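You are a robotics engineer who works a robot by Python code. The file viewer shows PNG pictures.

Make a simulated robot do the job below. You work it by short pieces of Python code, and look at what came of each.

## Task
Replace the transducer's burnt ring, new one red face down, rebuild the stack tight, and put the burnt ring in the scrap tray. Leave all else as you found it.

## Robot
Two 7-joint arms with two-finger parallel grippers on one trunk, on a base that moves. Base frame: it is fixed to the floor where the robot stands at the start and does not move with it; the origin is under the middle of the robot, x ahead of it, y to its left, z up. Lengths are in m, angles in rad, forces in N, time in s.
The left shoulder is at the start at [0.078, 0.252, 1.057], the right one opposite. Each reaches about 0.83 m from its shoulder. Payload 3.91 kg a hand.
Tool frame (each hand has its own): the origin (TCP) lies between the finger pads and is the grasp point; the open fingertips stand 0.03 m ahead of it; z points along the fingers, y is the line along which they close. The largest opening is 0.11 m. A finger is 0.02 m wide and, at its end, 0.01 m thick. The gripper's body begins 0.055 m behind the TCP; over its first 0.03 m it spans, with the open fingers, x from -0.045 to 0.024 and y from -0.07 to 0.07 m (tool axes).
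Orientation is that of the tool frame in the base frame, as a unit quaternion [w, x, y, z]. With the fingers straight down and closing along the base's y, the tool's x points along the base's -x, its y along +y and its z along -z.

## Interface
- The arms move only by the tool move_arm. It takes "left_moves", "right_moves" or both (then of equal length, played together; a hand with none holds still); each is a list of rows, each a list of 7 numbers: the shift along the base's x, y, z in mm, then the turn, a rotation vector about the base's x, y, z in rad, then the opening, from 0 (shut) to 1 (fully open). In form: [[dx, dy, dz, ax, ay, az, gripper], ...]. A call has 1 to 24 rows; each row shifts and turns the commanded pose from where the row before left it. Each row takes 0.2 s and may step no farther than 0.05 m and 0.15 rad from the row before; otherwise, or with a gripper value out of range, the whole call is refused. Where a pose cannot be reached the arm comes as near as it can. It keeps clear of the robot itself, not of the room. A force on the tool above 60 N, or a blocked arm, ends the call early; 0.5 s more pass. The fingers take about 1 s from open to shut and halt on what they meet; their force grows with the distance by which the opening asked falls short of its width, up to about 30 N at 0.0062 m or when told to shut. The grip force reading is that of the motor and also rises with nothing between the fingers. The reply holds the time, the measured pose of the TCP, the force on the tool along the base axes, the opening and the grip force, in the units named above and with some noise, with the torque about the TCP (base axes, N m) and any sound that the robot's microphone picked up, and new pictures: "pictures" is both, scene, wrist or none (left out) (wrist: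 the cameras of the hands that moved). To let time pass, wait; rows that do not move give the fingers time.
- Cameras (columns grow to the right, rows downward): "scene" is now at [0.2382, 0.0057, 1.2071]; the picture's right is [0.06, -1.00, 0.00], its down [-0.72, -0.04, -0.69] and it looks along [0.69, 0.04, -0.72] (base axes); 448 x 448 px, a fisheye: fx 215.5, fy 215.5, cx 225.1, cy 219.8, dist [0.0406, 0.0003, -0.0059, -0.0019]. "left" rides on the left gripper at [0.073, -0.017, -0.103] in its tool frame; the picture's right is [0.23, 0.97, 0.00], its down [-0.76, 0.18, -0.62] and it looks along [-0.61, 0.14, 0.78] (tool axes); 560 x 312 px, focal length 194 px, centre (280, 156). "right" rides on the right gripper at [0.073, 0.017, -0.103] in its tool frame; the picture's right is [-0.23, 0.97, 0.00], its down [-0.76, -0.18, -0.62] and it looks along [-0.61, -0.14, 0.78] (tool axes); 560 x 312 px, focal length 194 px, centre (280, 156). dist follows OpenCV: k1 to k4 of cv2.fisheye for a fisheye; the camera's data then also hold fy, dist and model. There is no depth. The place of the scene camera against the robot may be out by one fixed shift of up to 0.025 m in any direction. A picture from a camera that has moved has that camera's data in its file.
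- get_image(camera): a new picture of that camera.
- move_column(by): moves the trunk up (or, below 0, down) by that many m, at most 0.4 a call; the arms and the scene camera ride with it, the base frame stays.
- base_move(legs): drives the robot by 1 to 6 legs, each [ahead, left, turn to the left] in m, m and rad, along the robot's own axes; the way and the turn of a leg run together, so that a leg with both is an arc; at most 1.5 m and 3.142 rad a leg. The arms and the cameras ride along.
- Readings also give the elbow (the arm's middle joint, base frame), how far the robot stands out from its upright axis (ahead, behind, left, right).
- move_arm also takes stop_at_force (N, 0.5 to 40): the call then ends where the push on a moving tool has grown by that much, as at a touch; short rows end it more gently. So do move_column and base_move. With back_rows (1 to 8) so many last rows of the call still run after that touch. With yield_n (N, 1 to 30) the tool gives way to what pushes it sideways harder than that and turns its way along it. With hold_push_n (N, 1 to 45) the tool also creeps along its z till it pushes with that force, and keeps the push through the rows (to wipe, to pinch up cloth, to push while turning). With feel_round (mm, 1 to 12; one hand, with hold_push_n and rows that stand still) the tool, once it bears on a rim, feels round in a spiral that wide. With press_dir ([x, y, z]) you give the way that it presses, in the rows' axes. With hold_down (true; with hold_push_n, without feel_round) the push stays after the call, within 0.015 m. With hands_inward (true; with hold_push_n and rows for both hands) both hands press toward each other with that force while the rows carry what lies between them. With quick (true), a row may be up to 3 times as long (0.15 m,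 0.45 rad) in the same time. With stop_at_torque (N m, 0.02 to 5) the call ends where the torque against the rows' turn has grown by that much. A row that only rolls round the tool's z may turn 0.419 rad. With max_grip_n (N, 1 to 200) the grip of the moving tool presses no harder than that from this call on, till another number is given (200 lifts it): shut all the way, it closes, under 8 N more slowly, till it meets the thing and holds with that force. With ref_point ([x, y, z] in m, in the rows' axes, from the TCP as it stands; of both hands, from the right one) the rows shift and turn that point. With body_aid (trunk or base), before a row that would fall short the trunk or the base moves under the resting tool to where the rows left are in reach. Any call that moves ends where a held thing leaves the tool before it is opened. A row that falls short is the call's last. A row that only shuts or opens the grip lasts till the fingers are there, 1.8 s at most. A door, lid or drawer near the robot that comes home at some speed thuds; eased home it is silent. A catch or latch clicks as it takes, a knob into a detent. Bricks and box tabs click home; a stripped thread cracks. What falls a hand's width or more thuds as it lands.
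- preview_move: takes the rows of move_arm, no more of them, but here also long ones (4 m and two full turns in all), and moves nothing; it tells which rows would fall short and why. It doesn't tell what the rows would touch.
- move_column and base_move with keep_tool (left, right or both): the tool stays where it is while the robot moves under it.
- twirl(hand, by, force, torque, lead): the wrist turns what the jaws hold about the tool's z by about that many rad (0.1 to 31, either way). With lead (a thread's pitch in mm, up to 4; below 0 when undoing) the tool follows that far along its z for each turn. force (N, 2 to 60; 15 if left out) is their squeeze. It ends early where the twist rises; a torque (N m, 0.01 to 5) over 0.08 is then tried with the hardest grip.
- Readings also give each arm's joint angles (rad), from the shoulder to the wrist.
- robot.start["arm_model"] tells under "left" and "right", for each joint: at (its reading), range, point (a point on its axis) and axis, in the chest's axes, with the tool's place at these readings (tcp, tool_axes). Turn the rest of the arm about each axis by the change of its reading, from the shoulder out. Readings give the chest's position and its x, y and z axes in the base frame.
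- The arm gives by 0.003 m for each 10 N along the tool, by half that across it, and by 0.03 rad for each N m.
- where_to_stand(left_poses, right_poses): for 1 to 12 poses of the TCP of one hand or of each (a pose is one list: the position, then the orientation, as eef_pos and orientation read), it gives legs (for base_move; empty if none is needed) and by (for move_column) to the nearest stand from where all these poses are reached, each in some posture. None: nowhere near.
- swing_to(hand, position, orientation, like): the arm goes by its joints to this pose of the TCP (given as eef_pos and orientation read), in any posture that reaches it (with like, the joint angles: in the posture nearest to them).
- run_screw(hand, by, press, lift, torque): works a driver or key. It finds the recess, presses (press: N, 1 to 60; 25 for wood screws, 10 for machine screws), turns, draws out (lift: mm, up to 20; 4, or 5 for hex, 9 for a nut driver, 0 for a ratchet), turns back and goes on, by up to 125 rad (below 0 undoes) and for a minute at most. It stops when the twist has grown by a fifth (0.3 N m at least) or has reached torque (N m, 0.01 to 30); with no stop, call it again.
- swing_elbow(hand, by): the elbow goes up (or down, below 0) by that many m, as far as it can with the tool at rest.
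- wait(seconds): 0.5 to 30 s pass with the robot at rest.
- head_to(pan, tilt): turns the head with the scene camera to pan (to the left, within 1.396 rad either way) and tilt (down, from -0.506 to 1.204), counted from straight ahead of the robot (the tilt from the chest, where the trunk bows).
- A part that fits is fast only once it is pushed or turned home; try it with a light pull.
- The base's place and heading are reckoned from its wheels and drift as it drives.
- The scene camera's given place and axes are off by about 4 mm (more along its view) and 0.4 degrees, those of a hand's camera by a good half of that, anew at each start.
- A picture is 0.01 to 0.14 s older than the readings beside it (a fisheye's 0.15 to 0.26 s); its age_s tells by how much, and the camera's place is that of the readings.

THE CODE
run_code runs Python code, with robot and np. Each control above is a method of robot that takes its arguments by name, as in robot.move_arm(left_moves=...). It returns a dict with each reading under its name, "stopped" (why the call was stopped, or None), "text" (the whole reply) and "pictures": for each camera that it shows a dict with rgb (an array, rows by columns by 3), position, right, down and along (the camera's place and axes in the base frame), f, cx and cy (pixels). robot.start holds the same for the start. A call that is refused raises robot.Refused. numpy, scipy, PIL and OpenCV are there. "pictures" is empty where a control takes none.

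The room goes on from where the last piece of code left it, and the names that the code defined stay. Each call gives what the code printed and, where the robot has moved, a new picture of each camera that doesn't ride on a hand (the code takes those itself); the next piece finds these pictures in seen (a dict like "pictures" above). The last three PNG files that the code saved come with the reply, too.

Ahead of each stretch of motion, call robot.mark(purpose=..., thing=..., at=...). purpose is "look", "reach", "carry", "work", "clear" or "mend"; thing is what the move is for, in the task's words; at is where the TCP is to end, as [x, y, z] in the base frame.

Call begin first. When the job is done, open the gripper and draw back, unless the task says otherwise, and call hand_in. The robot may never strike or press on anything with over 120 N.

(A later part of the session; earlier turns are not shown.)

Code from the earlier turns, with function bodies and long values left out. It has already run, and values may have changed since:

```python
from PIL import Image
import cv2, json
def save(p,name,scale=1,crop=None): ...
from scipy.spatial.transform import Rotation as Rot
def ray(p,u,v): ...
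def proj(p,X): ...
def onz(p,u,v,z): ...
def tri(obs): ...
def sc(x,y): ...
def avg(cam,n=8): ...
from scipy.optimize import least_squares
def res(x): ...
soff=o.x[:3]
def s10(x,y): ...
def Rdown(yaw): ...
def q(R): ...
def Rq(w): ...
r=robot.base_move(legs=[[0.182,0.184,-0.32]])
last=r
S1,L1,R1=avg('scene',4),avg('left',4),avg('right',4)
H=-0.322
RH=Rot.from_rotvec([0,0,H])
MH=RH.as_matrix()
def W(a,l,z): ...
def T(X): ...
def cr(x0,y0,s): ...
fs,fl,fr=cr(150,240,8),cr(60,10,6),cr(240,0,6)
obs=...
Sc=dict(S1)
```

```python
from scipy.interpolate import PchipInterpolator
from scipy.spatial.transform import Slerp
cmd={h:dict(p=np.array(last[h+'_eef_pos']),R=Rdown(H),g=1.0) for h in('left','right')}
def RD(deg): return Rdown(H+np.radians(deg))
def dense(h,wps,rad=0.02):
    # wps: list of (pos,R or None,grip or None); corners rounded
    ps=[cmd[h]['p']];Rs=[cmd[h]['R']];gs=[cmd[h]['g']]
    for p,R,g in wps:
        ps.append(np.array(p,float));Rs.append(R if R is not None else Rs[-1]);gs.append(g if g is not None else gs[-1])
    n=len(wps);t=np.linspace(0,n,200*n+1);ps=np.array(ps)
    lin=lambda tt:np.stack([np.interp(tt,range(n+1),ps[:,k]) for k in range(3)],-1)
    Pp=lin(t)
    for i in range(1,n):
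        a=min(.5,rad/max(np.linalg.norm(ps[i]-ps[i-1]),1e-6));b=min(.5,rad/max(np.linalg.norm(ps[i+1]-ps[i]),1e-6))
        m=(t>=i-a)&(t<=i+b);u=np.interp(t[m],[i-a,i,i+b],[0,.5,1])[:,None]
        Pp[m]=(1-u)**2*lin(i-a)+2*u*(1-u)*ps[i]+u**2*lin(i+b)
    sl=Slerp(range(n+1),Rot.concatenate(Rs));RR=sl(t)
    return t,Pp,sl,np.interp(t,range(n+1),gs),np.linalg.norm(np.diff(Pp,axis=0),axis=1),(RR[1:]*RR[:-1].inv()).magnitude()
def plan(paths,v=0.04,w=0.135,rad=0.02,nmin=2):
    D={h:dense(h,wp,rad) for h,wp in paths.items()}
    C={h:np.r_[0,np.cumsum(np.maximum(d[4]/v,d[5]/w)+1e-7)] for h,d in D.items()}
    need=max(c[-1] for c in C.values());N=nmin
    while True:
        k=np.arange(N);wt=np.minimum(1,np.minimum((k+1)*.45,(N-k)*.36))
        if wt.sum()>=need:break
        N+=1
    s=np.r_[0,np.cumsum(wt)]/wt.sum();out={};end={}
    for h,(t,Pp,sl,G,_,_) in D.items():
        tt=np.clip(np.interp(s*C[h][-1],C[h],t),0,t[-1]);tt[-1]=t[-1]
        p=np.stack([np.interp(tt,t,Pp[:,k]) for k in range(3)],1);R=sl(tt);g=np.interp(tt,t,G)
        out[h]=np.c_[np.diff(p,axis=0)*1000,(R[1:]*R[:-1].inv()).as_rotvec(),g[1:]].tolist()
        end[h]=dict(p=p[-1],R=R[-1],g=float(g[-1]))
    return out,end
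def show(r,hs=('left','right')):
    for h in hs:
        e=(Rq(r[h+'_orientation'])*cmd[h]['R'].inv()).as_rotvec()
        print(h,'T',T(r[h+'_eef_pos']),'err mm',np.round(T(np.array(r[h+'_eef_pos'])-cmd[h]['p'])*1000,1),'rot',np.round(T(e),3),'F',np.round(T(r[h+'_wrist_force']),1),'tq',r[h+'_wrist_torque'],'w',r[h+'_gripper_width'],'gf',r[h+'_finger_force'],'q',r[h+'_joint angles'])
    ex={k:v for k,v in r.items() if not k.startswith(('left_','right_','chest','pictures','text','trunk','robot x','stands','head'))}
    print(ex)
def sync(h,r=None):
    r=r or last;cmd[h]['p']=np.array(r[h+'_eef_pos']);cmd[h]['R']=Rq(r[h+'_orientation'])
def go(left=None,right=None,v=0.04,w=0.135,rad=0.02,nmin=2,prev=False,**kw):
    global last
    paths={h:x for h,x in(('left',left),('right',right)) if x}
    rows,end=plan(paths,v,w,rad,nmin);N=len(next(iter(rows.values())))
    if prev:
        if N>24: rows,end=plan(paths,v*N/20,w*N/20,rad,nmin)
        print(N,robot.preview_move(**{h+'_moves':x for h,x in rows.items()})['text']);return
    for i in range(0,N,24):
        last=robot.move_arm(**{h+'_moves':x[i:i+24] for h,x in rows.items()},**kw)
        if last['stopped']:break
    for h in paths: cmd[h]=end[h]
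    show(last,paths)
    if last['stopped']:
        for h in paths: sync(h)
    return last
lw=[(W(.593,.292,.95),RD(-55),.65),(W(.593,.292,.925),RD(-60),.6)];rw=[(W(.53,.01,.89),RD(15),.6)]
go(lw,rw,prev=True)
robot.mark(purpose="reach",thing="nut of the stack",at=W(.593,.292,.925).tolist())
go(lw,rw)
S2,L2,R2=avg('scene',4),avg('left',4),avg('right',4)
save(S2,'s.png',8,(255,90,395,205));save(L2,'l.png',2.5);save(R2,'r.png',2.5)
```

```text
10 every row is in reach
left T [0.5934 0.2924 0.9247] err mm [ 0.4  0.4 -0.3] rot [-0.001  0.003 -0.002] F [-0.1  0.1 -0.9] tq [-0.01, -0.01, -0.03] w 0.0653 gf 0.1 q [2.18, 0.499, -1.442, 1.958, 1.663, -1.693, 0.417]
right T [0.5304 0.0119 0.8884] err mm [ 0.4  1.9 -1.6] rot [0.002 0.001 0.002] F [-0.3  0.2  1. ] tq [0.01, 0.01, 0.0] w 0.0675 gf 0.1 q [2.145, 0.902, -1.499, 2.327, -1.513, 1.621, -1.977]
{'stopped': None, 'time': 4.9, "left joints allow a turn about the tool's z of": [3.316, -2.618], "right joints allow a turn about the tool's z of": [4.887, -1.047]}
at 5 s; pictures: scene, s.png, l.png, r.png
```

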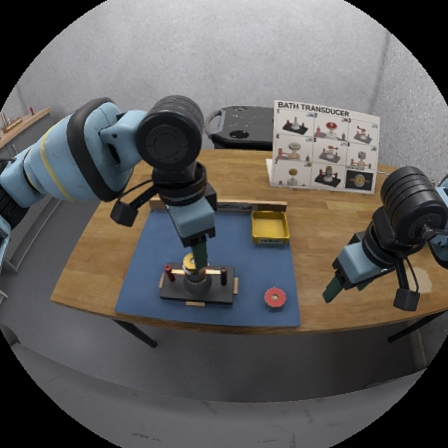

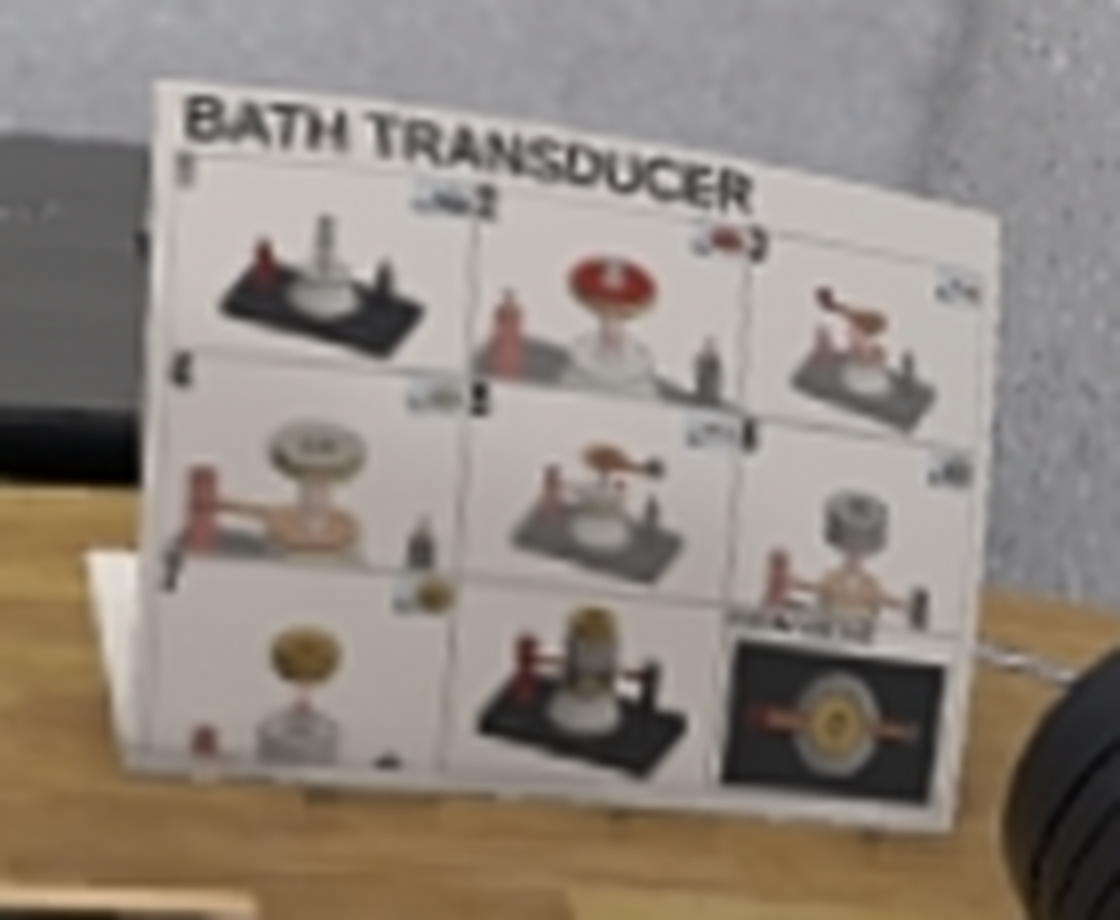

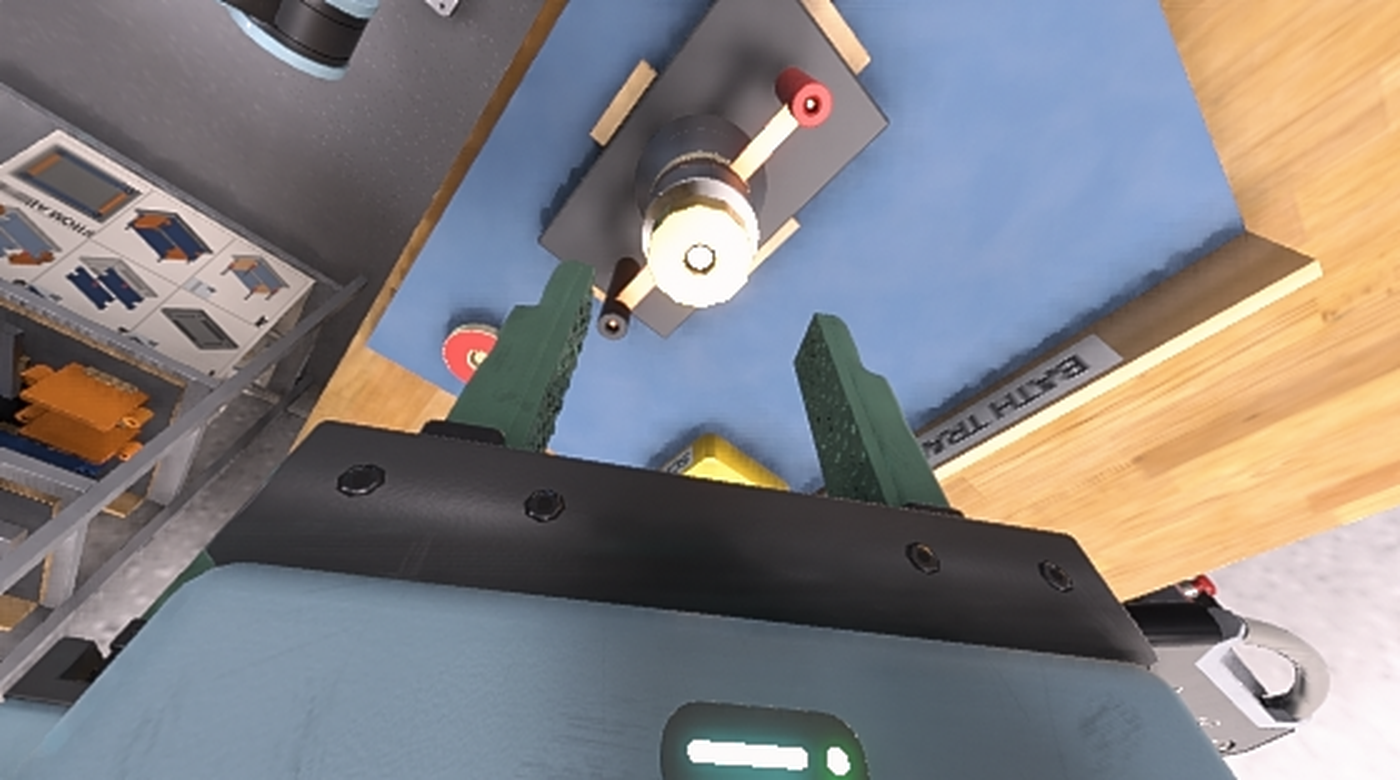

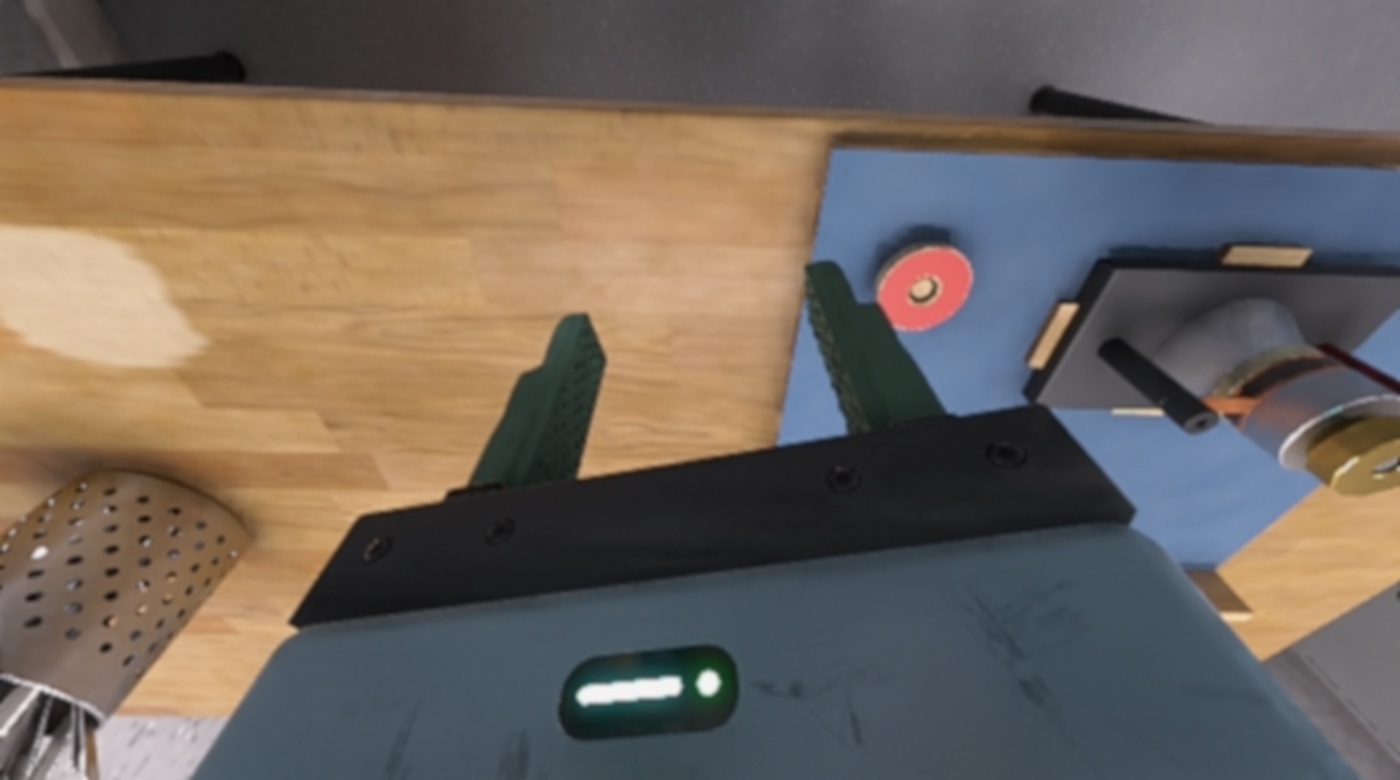

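```python
save(L2,'l.png',8,(215,15,355,145));save(R2,'r.png',8,(400,90,560,210));save(R2,'r2.png',12,(335,85,405,140))
```

```text
at 5 s; pictures: l.png, r.png, r2.png
```

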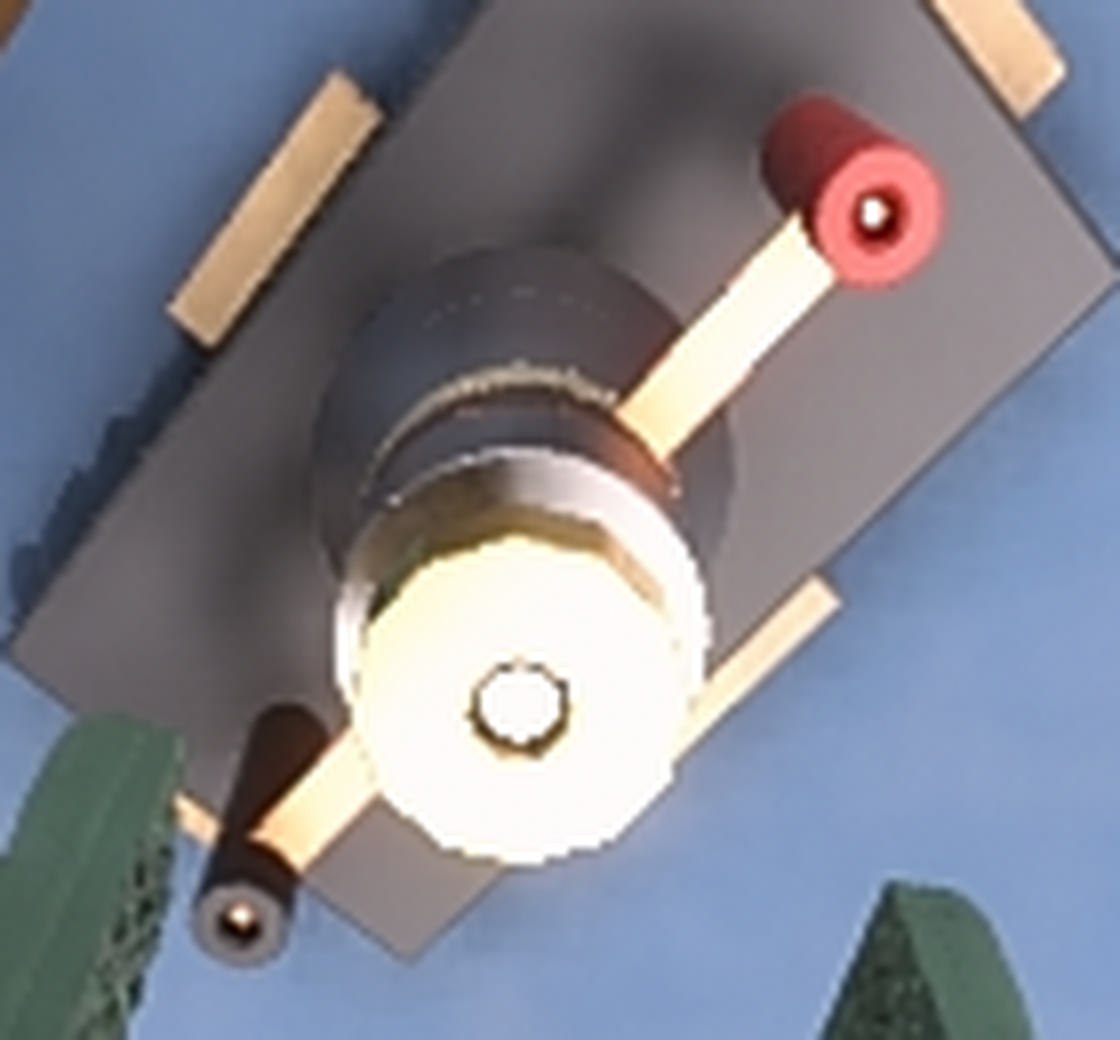

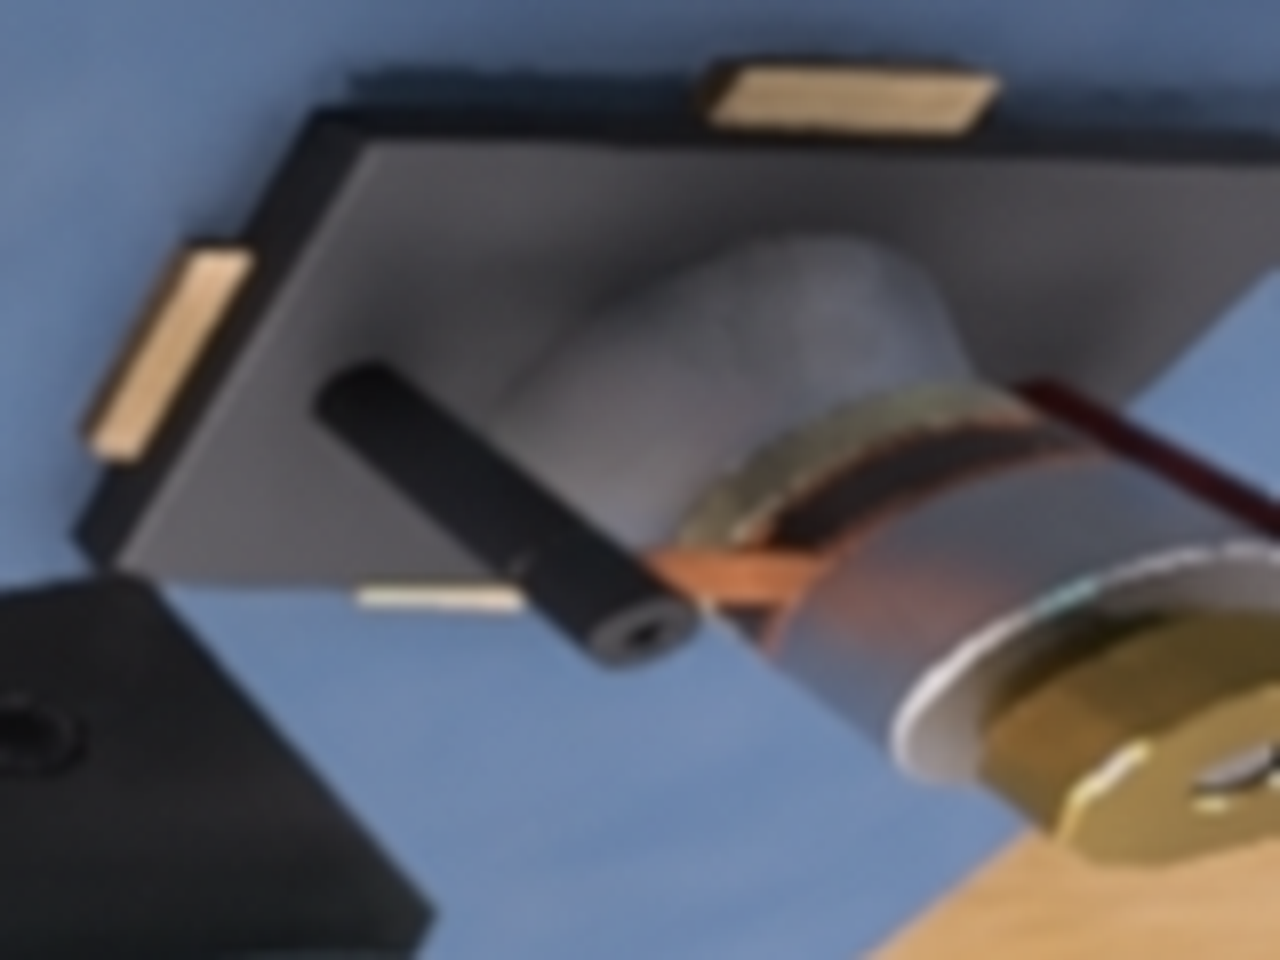

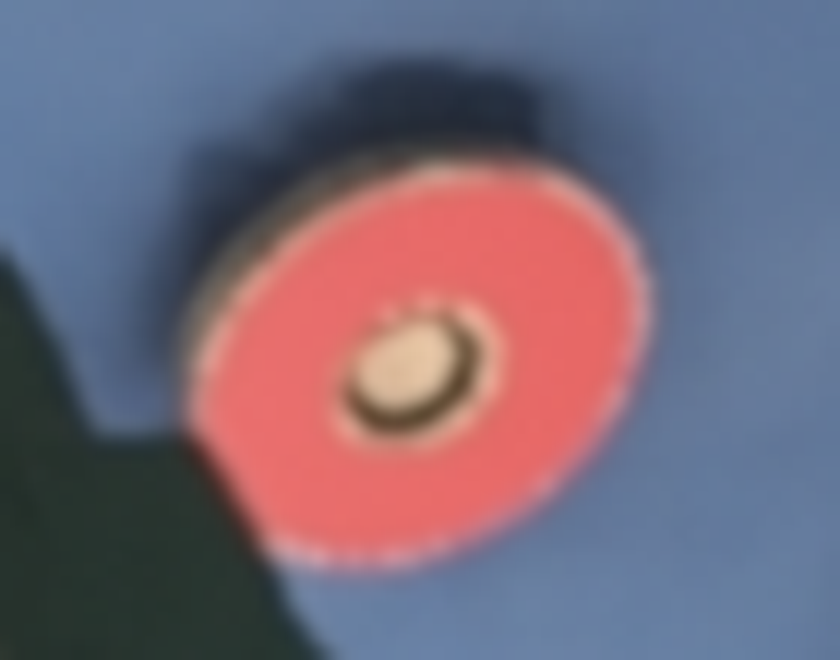

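```python
CAL={'left':np.zeros(6),'right':np.zeros(6),'scene':np.zeros(6)}
def fix(p,cam,c=None):
    c=CAL[cam] if c is None else c
    M=np.stack([p['right'],p['down'],p['along']],1);U,_,Vt=np.linalg.svd(M);M=U@Vt
    o=dict(p);o['position']=p['position']+M@c[:3];M2=M@Rot.from_rotvec(c[3:]).as_matrix()
    o['right'],o['down'],o['along']=M2.T;return o
def toolcam(p,r,h):
    Rm=Rq(r[h+'_orientation']).as_matrix();o=dict(p)
    o['position']=(p['position']-np.array(r[h+'_eef_pos']))@Rm
    for k in('right','down','along'):o[k]=p[k]@Rm
    return o
TC={'left':toolcam(L2,last,'left'),'right':toolcam(R2,last,'right')}
for h in TC: print({k:TC[h][k] for k in('position','right','down','along')})
def circ(c,r,n=72,R=None):
    t=np.linspace(0,2*np.pi,n+1);d=np.c_[np.cos(t),np.sin(t),0*t]*r
    return np.array(c)+(d if R is None else R.apply(d))
def over(p,curves,name,scale,crop,gam=1):
    a=(255*(p['rgb']/255.)**gam).astype('uint8')
    im=np.array(Image.fromarray(a).crop(crop).resize((int((crop[2]-crop[0])*scale),int((crop[3]-crop[1])*scale)),Image.BICUBIC))
    cols=[(0,255,0),(0,255,255),(255,0,255),(255,255,0),(255,60,0)]
    for i,c in enumerate(curves):
        uv=(proj(p,c)-crop[:2]+.5)*scale-.5
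        for u in uv: cv2.circle(im,(int(round(u[0]*16)),int(round(u[1]*16))),22,cols[i%5],-1,cv2.LINE_AA,4)
    if name: Image.fromarray(im).save(name)
    return im
def fing(w): 
    o=[]
    for s in(1,-1):
        o+=[[x,s*w/2,.03] for x in np.linspace(-.01,.01,5)]+[[x,s*w/2,z] for x in(-.01,.01) for z in np.linspace(0,.025,6)]+[[.01,s*(w/2+.01),.03]]
    return np.array(o)
ims=[]
for h,p,w in(('left',L1,.1102),('left',L2,.0653),('right',R1,.1103),('right',R2,.0675)):
    t=dict(TC[h]);t['rgb']=p['rgb'];ims.append(over(t,[fing(w)],None,6,(170,85,390,175),.7))
Image.fromarray(np.vstack(ims[:2])).save('l.png');Image.fromarray(np.vstack(ims[2:])).save('r.png')
```

```text
{'position': array([ 0.0723, -0.0175, -0.1031]), 'right': array([0.2299, 0.9733, 0.0006]), 'down': array([-0.7619,  0.1803, -0.622 ]), 'along': array([-0.6055,  0.1425,  0.7829])}
{'position': array([ 0.0724,  0.0171, -0.1028]), 'right': array([-0.2285,  0.9736,  0.0003]), 'down': array([-0.7618, -0.1786, -0.6227]), 'along': array([-0.6061, -0.1425,  0.7824])}
at 5 s; pictures: l.png, r.png
```

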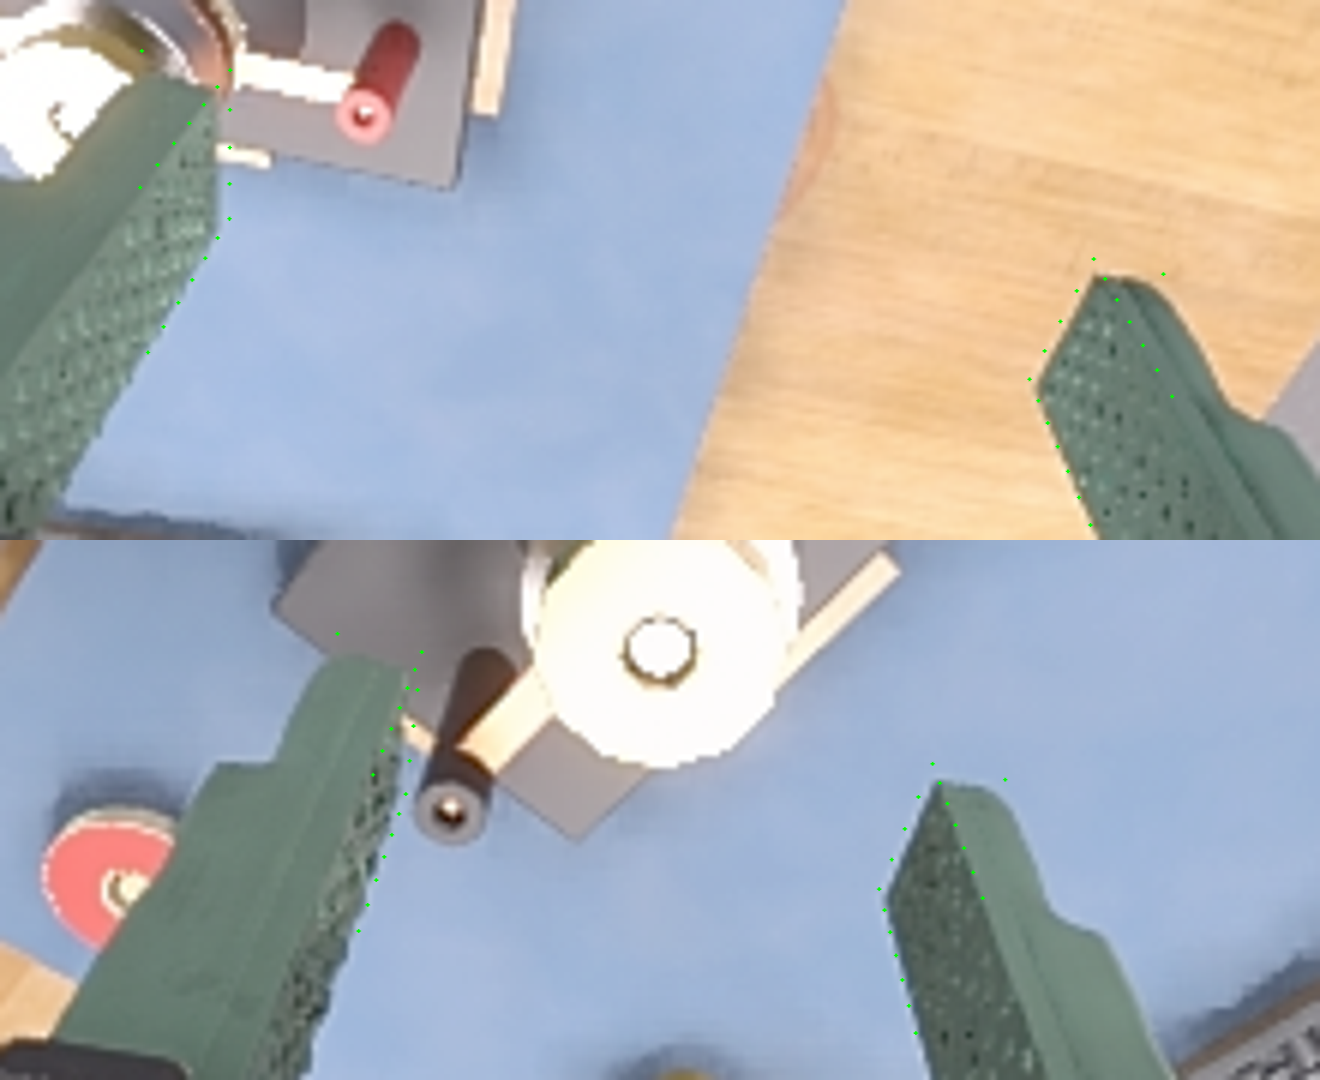

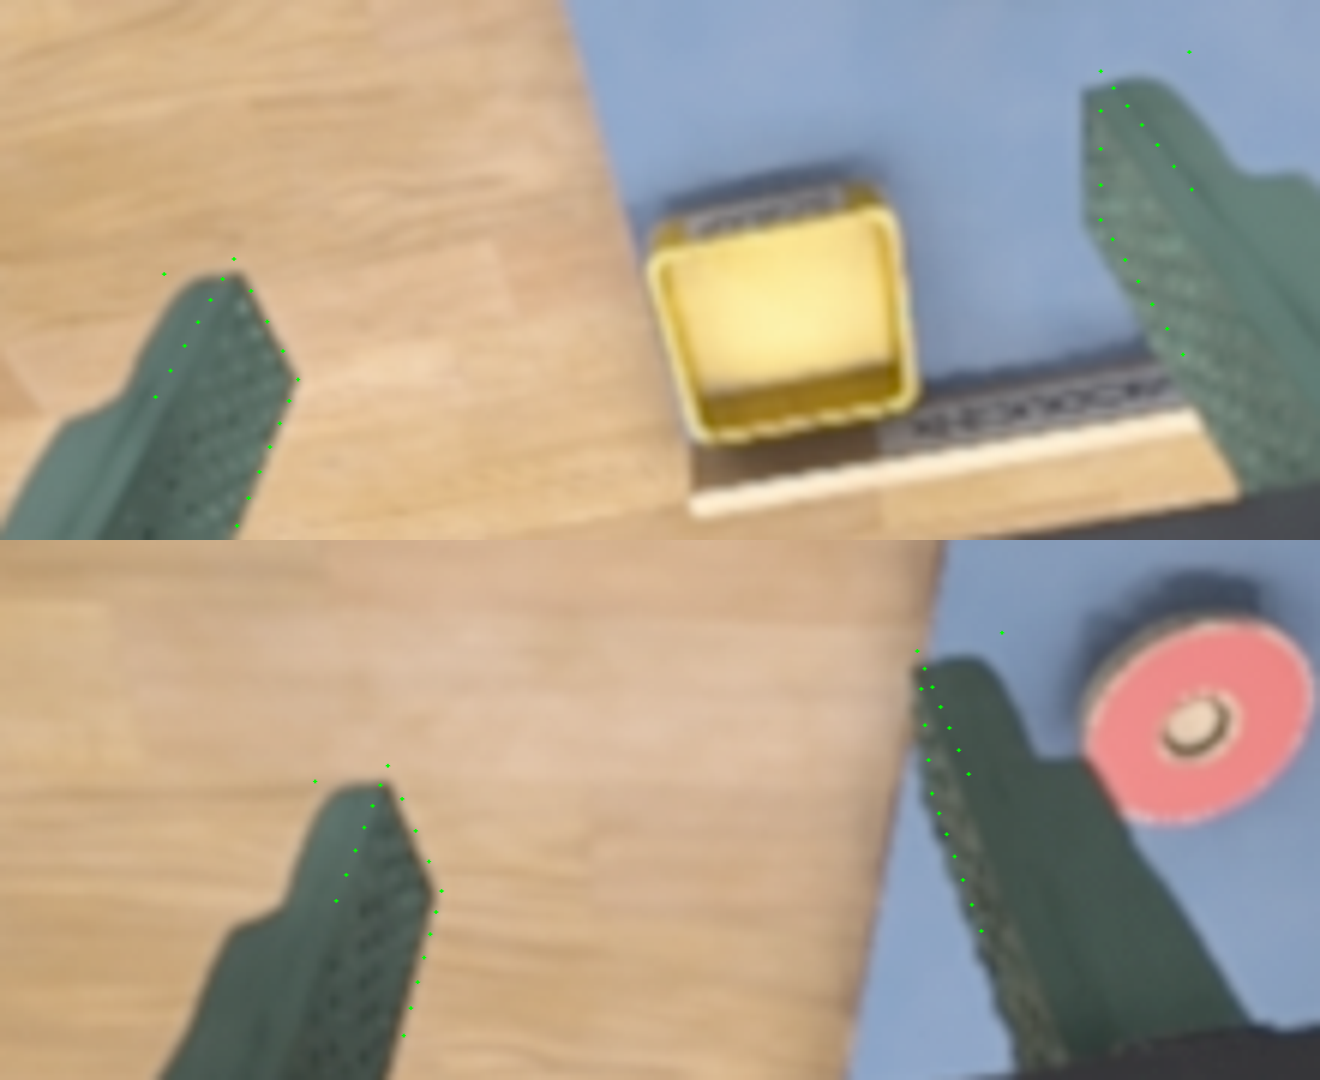

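```python
ff=cr(170,85,6)
FO=[('left',.1102,1,-1,ff(217,90)),('left',.1102,-1,-1,ff(218,230)),('left',.1102,1,1,ff(1096,274)),('left',.1102,-1,1,ff(1035,388)),
('left',.0653,1,-1,ff(410,672-540)),('left',.0653,1,1,ff(938,779-540)),('left',.0653,-1,1,ff(885,899-540)),
('right',.1103,1,-1,ff(242,271)),('right',.1103,-1,-1,ff(298,382)),('right',.1103,1,1,ff(1082,91)),('right',.1103,-1,1,ff(1085,226)),
('right',.0675,1,-1,ff(389,780-540)),('right',.0675,-1,-1,ff(437,895-540)),('right',.0675,1,1,ff(913,666-540))]
fl2,fr2,fr2b=cr(215,15,8),cr(400,90,8),cr(335,85,12)
PO=[]
for k,o in obs.items():
    if k=='nut':continue
    for p,cam,uv in zip([S1,L1,R1],['scene','left','right'],o):
        if uv:PO.append((k,p,cam,uv))
PO+=[('red',L2,'left',fl2(877,215)),('black',L2,'left',fl2(240,923)),('pNR',L2,'left',fl2(6,657)),('pFR',L2,'left',fl2(408,962)),('pFL',L2,'left',fl2(1121,272)),('ring',L2,'left',ff(127,893-540)),
('black',R2,'right',fr2(643,632)),('pNR',R2,'right',fr2(368,143)),('pFR',R2,'right',fr2(110,582)),('ring',R2,'right',fr2b(420,367))]
f25=cr(0,0,2.5);f2=cr(0,0,2);fs4=cr(90,100,4)
PO+=[('mNR',R2,'right',f25(833,149)),('mNR',L2,'left',f25(367,346)),('mNR',R1,'right',f2(492,31)),('mNR',S1,'scene',fs4(843,903)),('mNL',S1,'scene',fs4(101,847)),('mNL',L1,'left',f2(642,103)),('mFL',L2,'left',f25(1246,231)),('mFL',S1,'scene',fs4(246,438))]
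def bundle():
    names=sorted({o[0] for o in PO});x0=[np.zeros(18),[.0095,.029,0]]
    for n in names:x0.append(tri([(p,*uv) for k,p,c,uv in PO if k==n])[0])
    def res(x):
        C=dict(left=x[:6],right=x[6:12],scene=x[12:18]);r=[]
        for k,p,c,uv in PO:
            i=21+3*names.index(k);r+=list((proj(fix(p,c,C[c]),x[i:i+3])[0]-uv)/.4)
        for h,w,sx,sy,uv in FO: r+=list((proj(fix(TC[h],h,C[h]),[sx*x[18],sy*(w/2+x[20]),x[19]])[0]-uv)/.7)
        for pre in 'pm':
            z=np.array([x[23+3*i] for i,n in enumerate(names) if n[0]==pre and len(n)==3]);r+=list((z-z.mean())/1e-4)
        return np.r_[r,x[:18]/np.r_[[.002]*3,[.004]*3,[.002]*3,[.004]*3,[.015]*3,[.007]*3],(x[19]-.03)/.002]
    o=least_squares(res,np.concatenate(x0),x_scale=1e-3,loss='soft_l1');x=o.x
    CAL.update(left=x[:6],right=x[6:12],scene=x[12:18]);print(CAL,x[18:21],'rms',o.fun.std());print(np.round(o.fun,1))
    PT={n:x[21+3*i:24+3*i] for i,n in enumerate(names)}
    for n in names:print(n,T(PT[n]))
    return PT
PT=bundle()
print(T(PT['red']+PT['black'])/2,T(PT['pNR']+PT['pFL']+PT['pFR']+PT['pNL'])/4)
```

```text
{'left': array([ 0.0004, -0.0018,  0.0025,  0.0003, -0.0021,  0.0022]), 'right': array([-0.0008,  0.0004, -0.0036,  0.0051,  0.0088,  0.0035]), 'scene': array([-0.0075,  0.0114, -0.0067, -0.0029, -0.0063,  0.0024])} [0.0093 0.0295 0.0001] rms 0.6456704801880181
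[ 0.5  0.2 -0.3 -0.6  0.6 -0.7 -0.1 -1.6  0.3  0.4  1.   0.   0.2  0.8
  0.5  0.1  0.5  0.   0.7  0.2 -0.5  0.8  0.6 -0.6 -0.   0.5 -0.   0.3
 -0.5  0.9  1.3  0.2  0.5  0.6 -0.2 -0.1 -0.1  0.4 -1.2  0.3 -0.2 -0.
 -1.   0.1  0.1 -0.1  1.5  0.1 -0.3 -0.7  0.2  0.3 -1.2 -0.2 -0.1  0.5
  0.1 -0.2 -0.3 -1.7 -1.3  1.4 -0.5 -0.7 -0.6 -0.8 -0.3 -0.4 -0.  -0.1
  0.  -0.1  0.2 -0.7  0.1 -0.5  0.7  0.3  0.6  0.3  0.8 -0.7 -0.8  0.3
 -0.2 -0.  -0.9  0.4 -0.3  0.2  0.5 -0.4  0.  -0.5  0.1 -0.   0.3 -0.1
 -1.5  0.5 -0.   0.1  0.  -0.1  0.  -0.   0.   0.2 -0.9  1.3  0.1 -0.5
  0.6 -0.4  0.2 -1.8  1.3  2.2  0.9 -0.5  0.8 -0.4 -0.4 -0.9  0.3 -0.3]
black [0.5895 0.2366 0.8363]
mFL [0.8284 0.4804 0.7593]
mNL [0.4985 0.4779 0.7593]
mNR [0.5005 0.0715 0.7593]
pFL [0.6328 0.3741 0.7747]
pFR [0.6331 0.2157 0.7748]
pNL [0.5456 0.374  0.7747]
pNR [0.5462 0.2158 0.7747]
red [0.5896 0.353  0.8268]
ring [0.5587 0.1254 0.7759]
[0.5895 0.2948 0.8315] [0.5894 0.2949 0.7747]
at 5 s; pictures: none, as the robot has not moved
```

```python
C0=np.array([.5895,.2948])
def oncyl(p,uv,r,c=None):
    c=C0 if c is None else c
    o,d=ray(p,*uv);o=T(o);d=T(d);oc=o[:2]-c;a=d[:2]@d[:2];b=oc@d[:2];D=b*b-a*(oc@oc-r*r)
    return o+d*(-b-np.sqrt(max(D,0)))/a
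Rf,Lf=fix(R2,'right'),fix(L2,'left')
def fitc(p,uvs,z):
    X=np.array([T(onz(p,*uv,z))[:2] for uv in uvs]);s=np.linalg.lstsq(np.c_[2*X,np.ones(len(X))],(X**2).sum(1),rcond=None)[0]
    r=np.sqrt(s[2]+s[:2]@s[:2]);return s[:2],round(r,4),round((np.linalg.norm(X-s[:2],axis=1)-r).std(),5)
print('new ring',fitc(Rf,[fr2b(*x) for x in[(190,400),(500,158),(655,305),(360,573),(570,485),(300,235)]],.7759),fitc(Rf,[fr2b(*x) for x in[(341,392),(393,437),(484,350),(430,313)]],.7759))
for n,x in dict(lowbot=(850,398),el1=(862,441),el2=(885,505),masstop=(1040,597)).items():print(n,oncyl(Rf,fr2(*x),.0222))
nutpts=[fl2(*x) for x in[(355,700),(520,535),(690,700),(520,866),(400,585),(640,590),(405,820),(640,815)]]
for z in(.85,.855,.86):print(z,fitc(Lf,nutpts,z))
for z in(.838,.842,.846):print(z,fitc(Lf,[fl2(*x) for x in[(333,630),(380,510),(520,446),(660,503),(711,630)]],z))
cs=[circ(W(*C0,.857),.018,40),circ(W(*C0,.843),.0222,40),circ(W(*C0,.822),.0222,40),circ(W(*C0,.8125),.0222,40)]
_=over(Lf,cs,'l.png',8,(215,15,355,145));_=over(Rf,cs,'r.png',8,(400,90,560,210),.7)
```

```text
new ring (array([0.5599, 0.1258]), np.float64(0.0232), np.float64(0.00025)) (array([0.5595, 0.1249]), np.float64(0.0071), np.float64(7e-05))
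lowbot [0.5709 0.2827 0.8043]
el1 [0.5735 0.2794 0.8118]
el2 [0.5776 0.2761 0.8219]
masstop [0.577  0.2765 0.8426]
0.85 (array([0.5934, 0.291 ]), np.float64(0.0201), np.float64(0.00031))
0.855 (array([0.5919, 0.2926]), np.float64(0.0195), np.float64(0.0003))
0.86 (array([0.5905, 0.2942]), np.float64(0.0189), np.float64(0.00029))
0.838 (array([0.5911, 0.2937]), np.float64(0.0232), np.float64(6e-05))
0.842 (array([0.5901, 0.2949]), np.float64(0.0227), np.float64(6e-05))
0.846 (array([0.5891, 0.296 ]), np.float64(0.0222), np.float64(6e-05))
at 5 s; pictures: l.png, r.png
```

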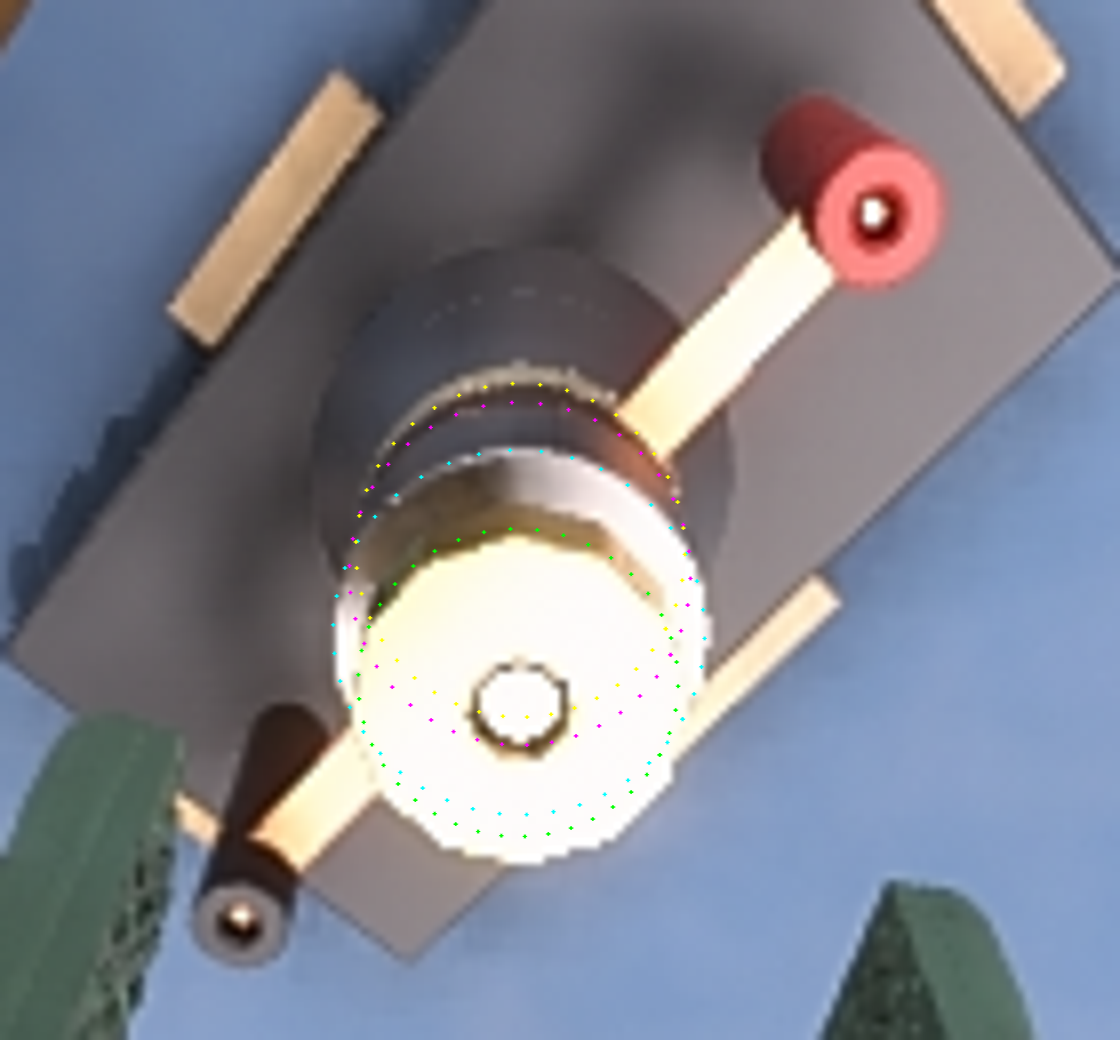

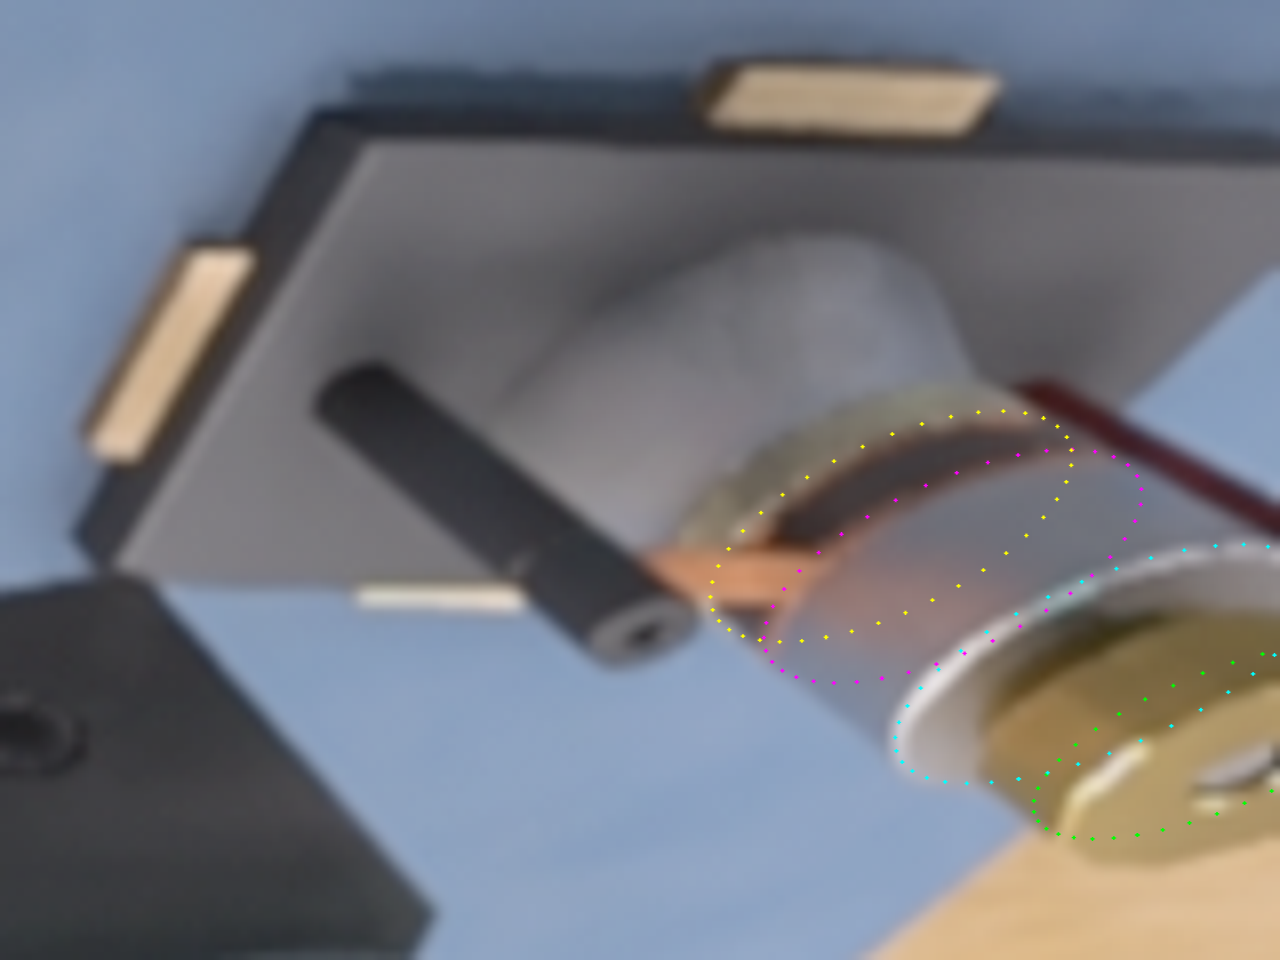

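```python
robot.mark(purpose="reach",thing="nut of the stack",at=W(*C0,.877).tolist())
go([(W(C0[0]-.0002,C0[1]-.0002,.877),RD(-60),.46)],v=.02)
L3,R3=avg('left',3),avg('right',3);r3=last
cs=[circ(W(*C0,.862),.0185,40),circ(W(*C0,.843),.0225,40)]
_=over(fix(L3,'left'),cs,'l.png',8,(215,45,355,165));_=over(fix(R3,'right'),cs,'r.png',8,(400,110,560,230),.7)
```

```text
left T [0.5899 0.2939 0.8773] err mm [ 0.6 -0.7  0.3] rot [-0.003  0.003 -0.002] F [ 0.6 -0.1  0.2] tq [-0.02, 0.0, -0.02] w 0.0505 gf 0.0 q [2.112, 0.518, -1.51, 1.993, 1.573, -1.621, 0.424]
{'stopped': None, 'time': 6.3, "left joints allow a turn about the tool's z of": [3.316, -2.443]}
at 6 s; pictures: scene, l.png, r.png
```

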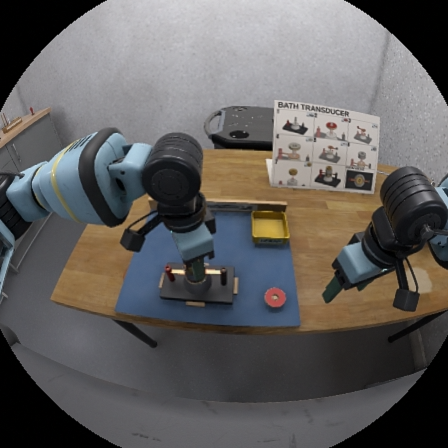

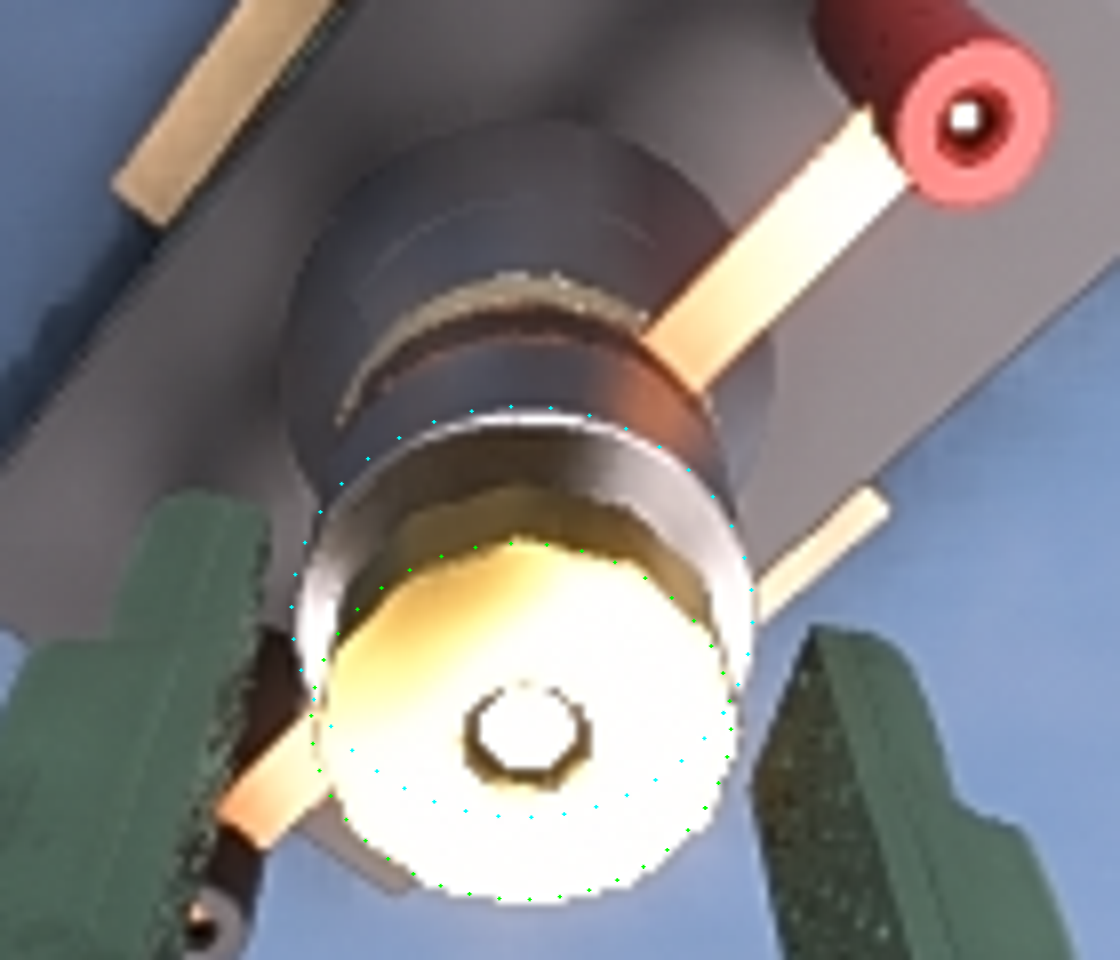

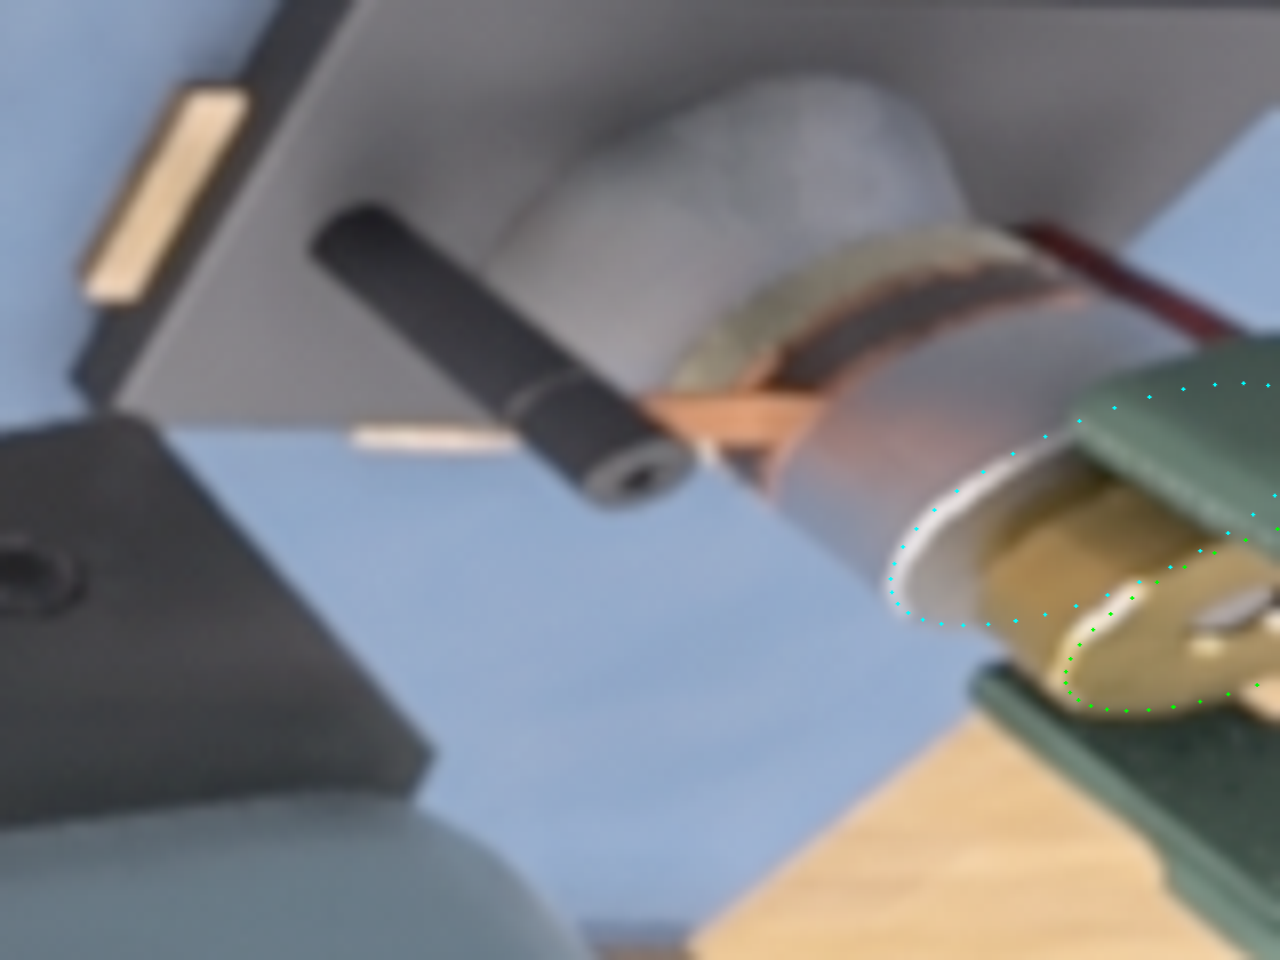

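```python
robot.mark(purpose="work",thing="nut of the stack",at=W(*C0,.879).tolist())
last=robot.twirl(hand='left',by=-6.28,force=30,torque=1.5,lead=-2.0)
print(last['text']);show(last,['left'])
L4,R4=avg('left',3),avg('right',3)
cs=[circ(W(*C0,.864),.0185,40),circ(W(*C0,.843),.0225,40)]
_=over(fix(L4,'left'),cs,'l.png',8,(215,45,355,165));_=over(fix(R4,'right'),cs,'r.png',8,(400,110,560,230),.7)
```

```text
time: 23.1
left_eef_pos: [0.6523, 0.0923, 0.8811]
left_orientation: [-0.001, 0.631, 0.776, -0.006]
left_wrist_force: [-0.5, -0.6, -0.6]
left_mean force: [-0.17, 0.27, -1.39]
left_wrist_torque: [0.01, 0.01, -0.01]
left_gripper_width: 0.0552
left_finger_force: 0.0
left_joint angles: [1.934, 0.494, -1.295, 1.991, 1.482, -1.796, 0.417]
left_elbow: [0.6857, 0.3948, 1.002]
right_eef_pos: [0.507, -0.1564, 0.8884]
right_orientation: [0.0, 0.029, 1.0, 0.001]
right_wrist_force: [-0.9, 0.3, 0.3]
right_mean force: [0.0, 0.44, 0.04]
right_wrist_torque: [0.02, -0.04, 0.0]
right_gripper_width: 0.0675
right_finger_force: 0.1
right_joint angles: [2.147, 0.902, -1.497, 2.327, -1.511, 1.623, -1.976]
right_elbow: [0.3442, -0.4206, 1.062]
trunk travel left (down, up): [-0.32, 0.194]
robot x, y, heading: [0.2083, 0.1478, -0.322]
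stands out: [0.502, 0.312, 0.452, 0.56]
chest position: [0.2649, 0.1288, 1.0675]
chest axes: [[0.7999, -0.2653, -0.5383], [0.3148, 0.9492, 0.0], [0.5109, -0.1695, 0.8428]]
head pan, tilt: [0.058, 0.808]
fingers rolled: -6.283
strokes: 4
left T [0.5896 0.294  0.8811] err mm [ 0.3 -0.6  4.1] rot [-0.011  0.006  0.004] F [-0.3 -0.7 -0.6] tq [0.01, 0.01, -0.01] w 0.0552 gf 0.0 q [1.934, 0.494, -1.295, 1.991, 1.482, -1.796, 0.417]
{'stopped': None, 'time': 23.1, 'fingers rolled': -6.283, 'strokes': 4}
at 23 s; pictures: scene, l.png, r.png
```

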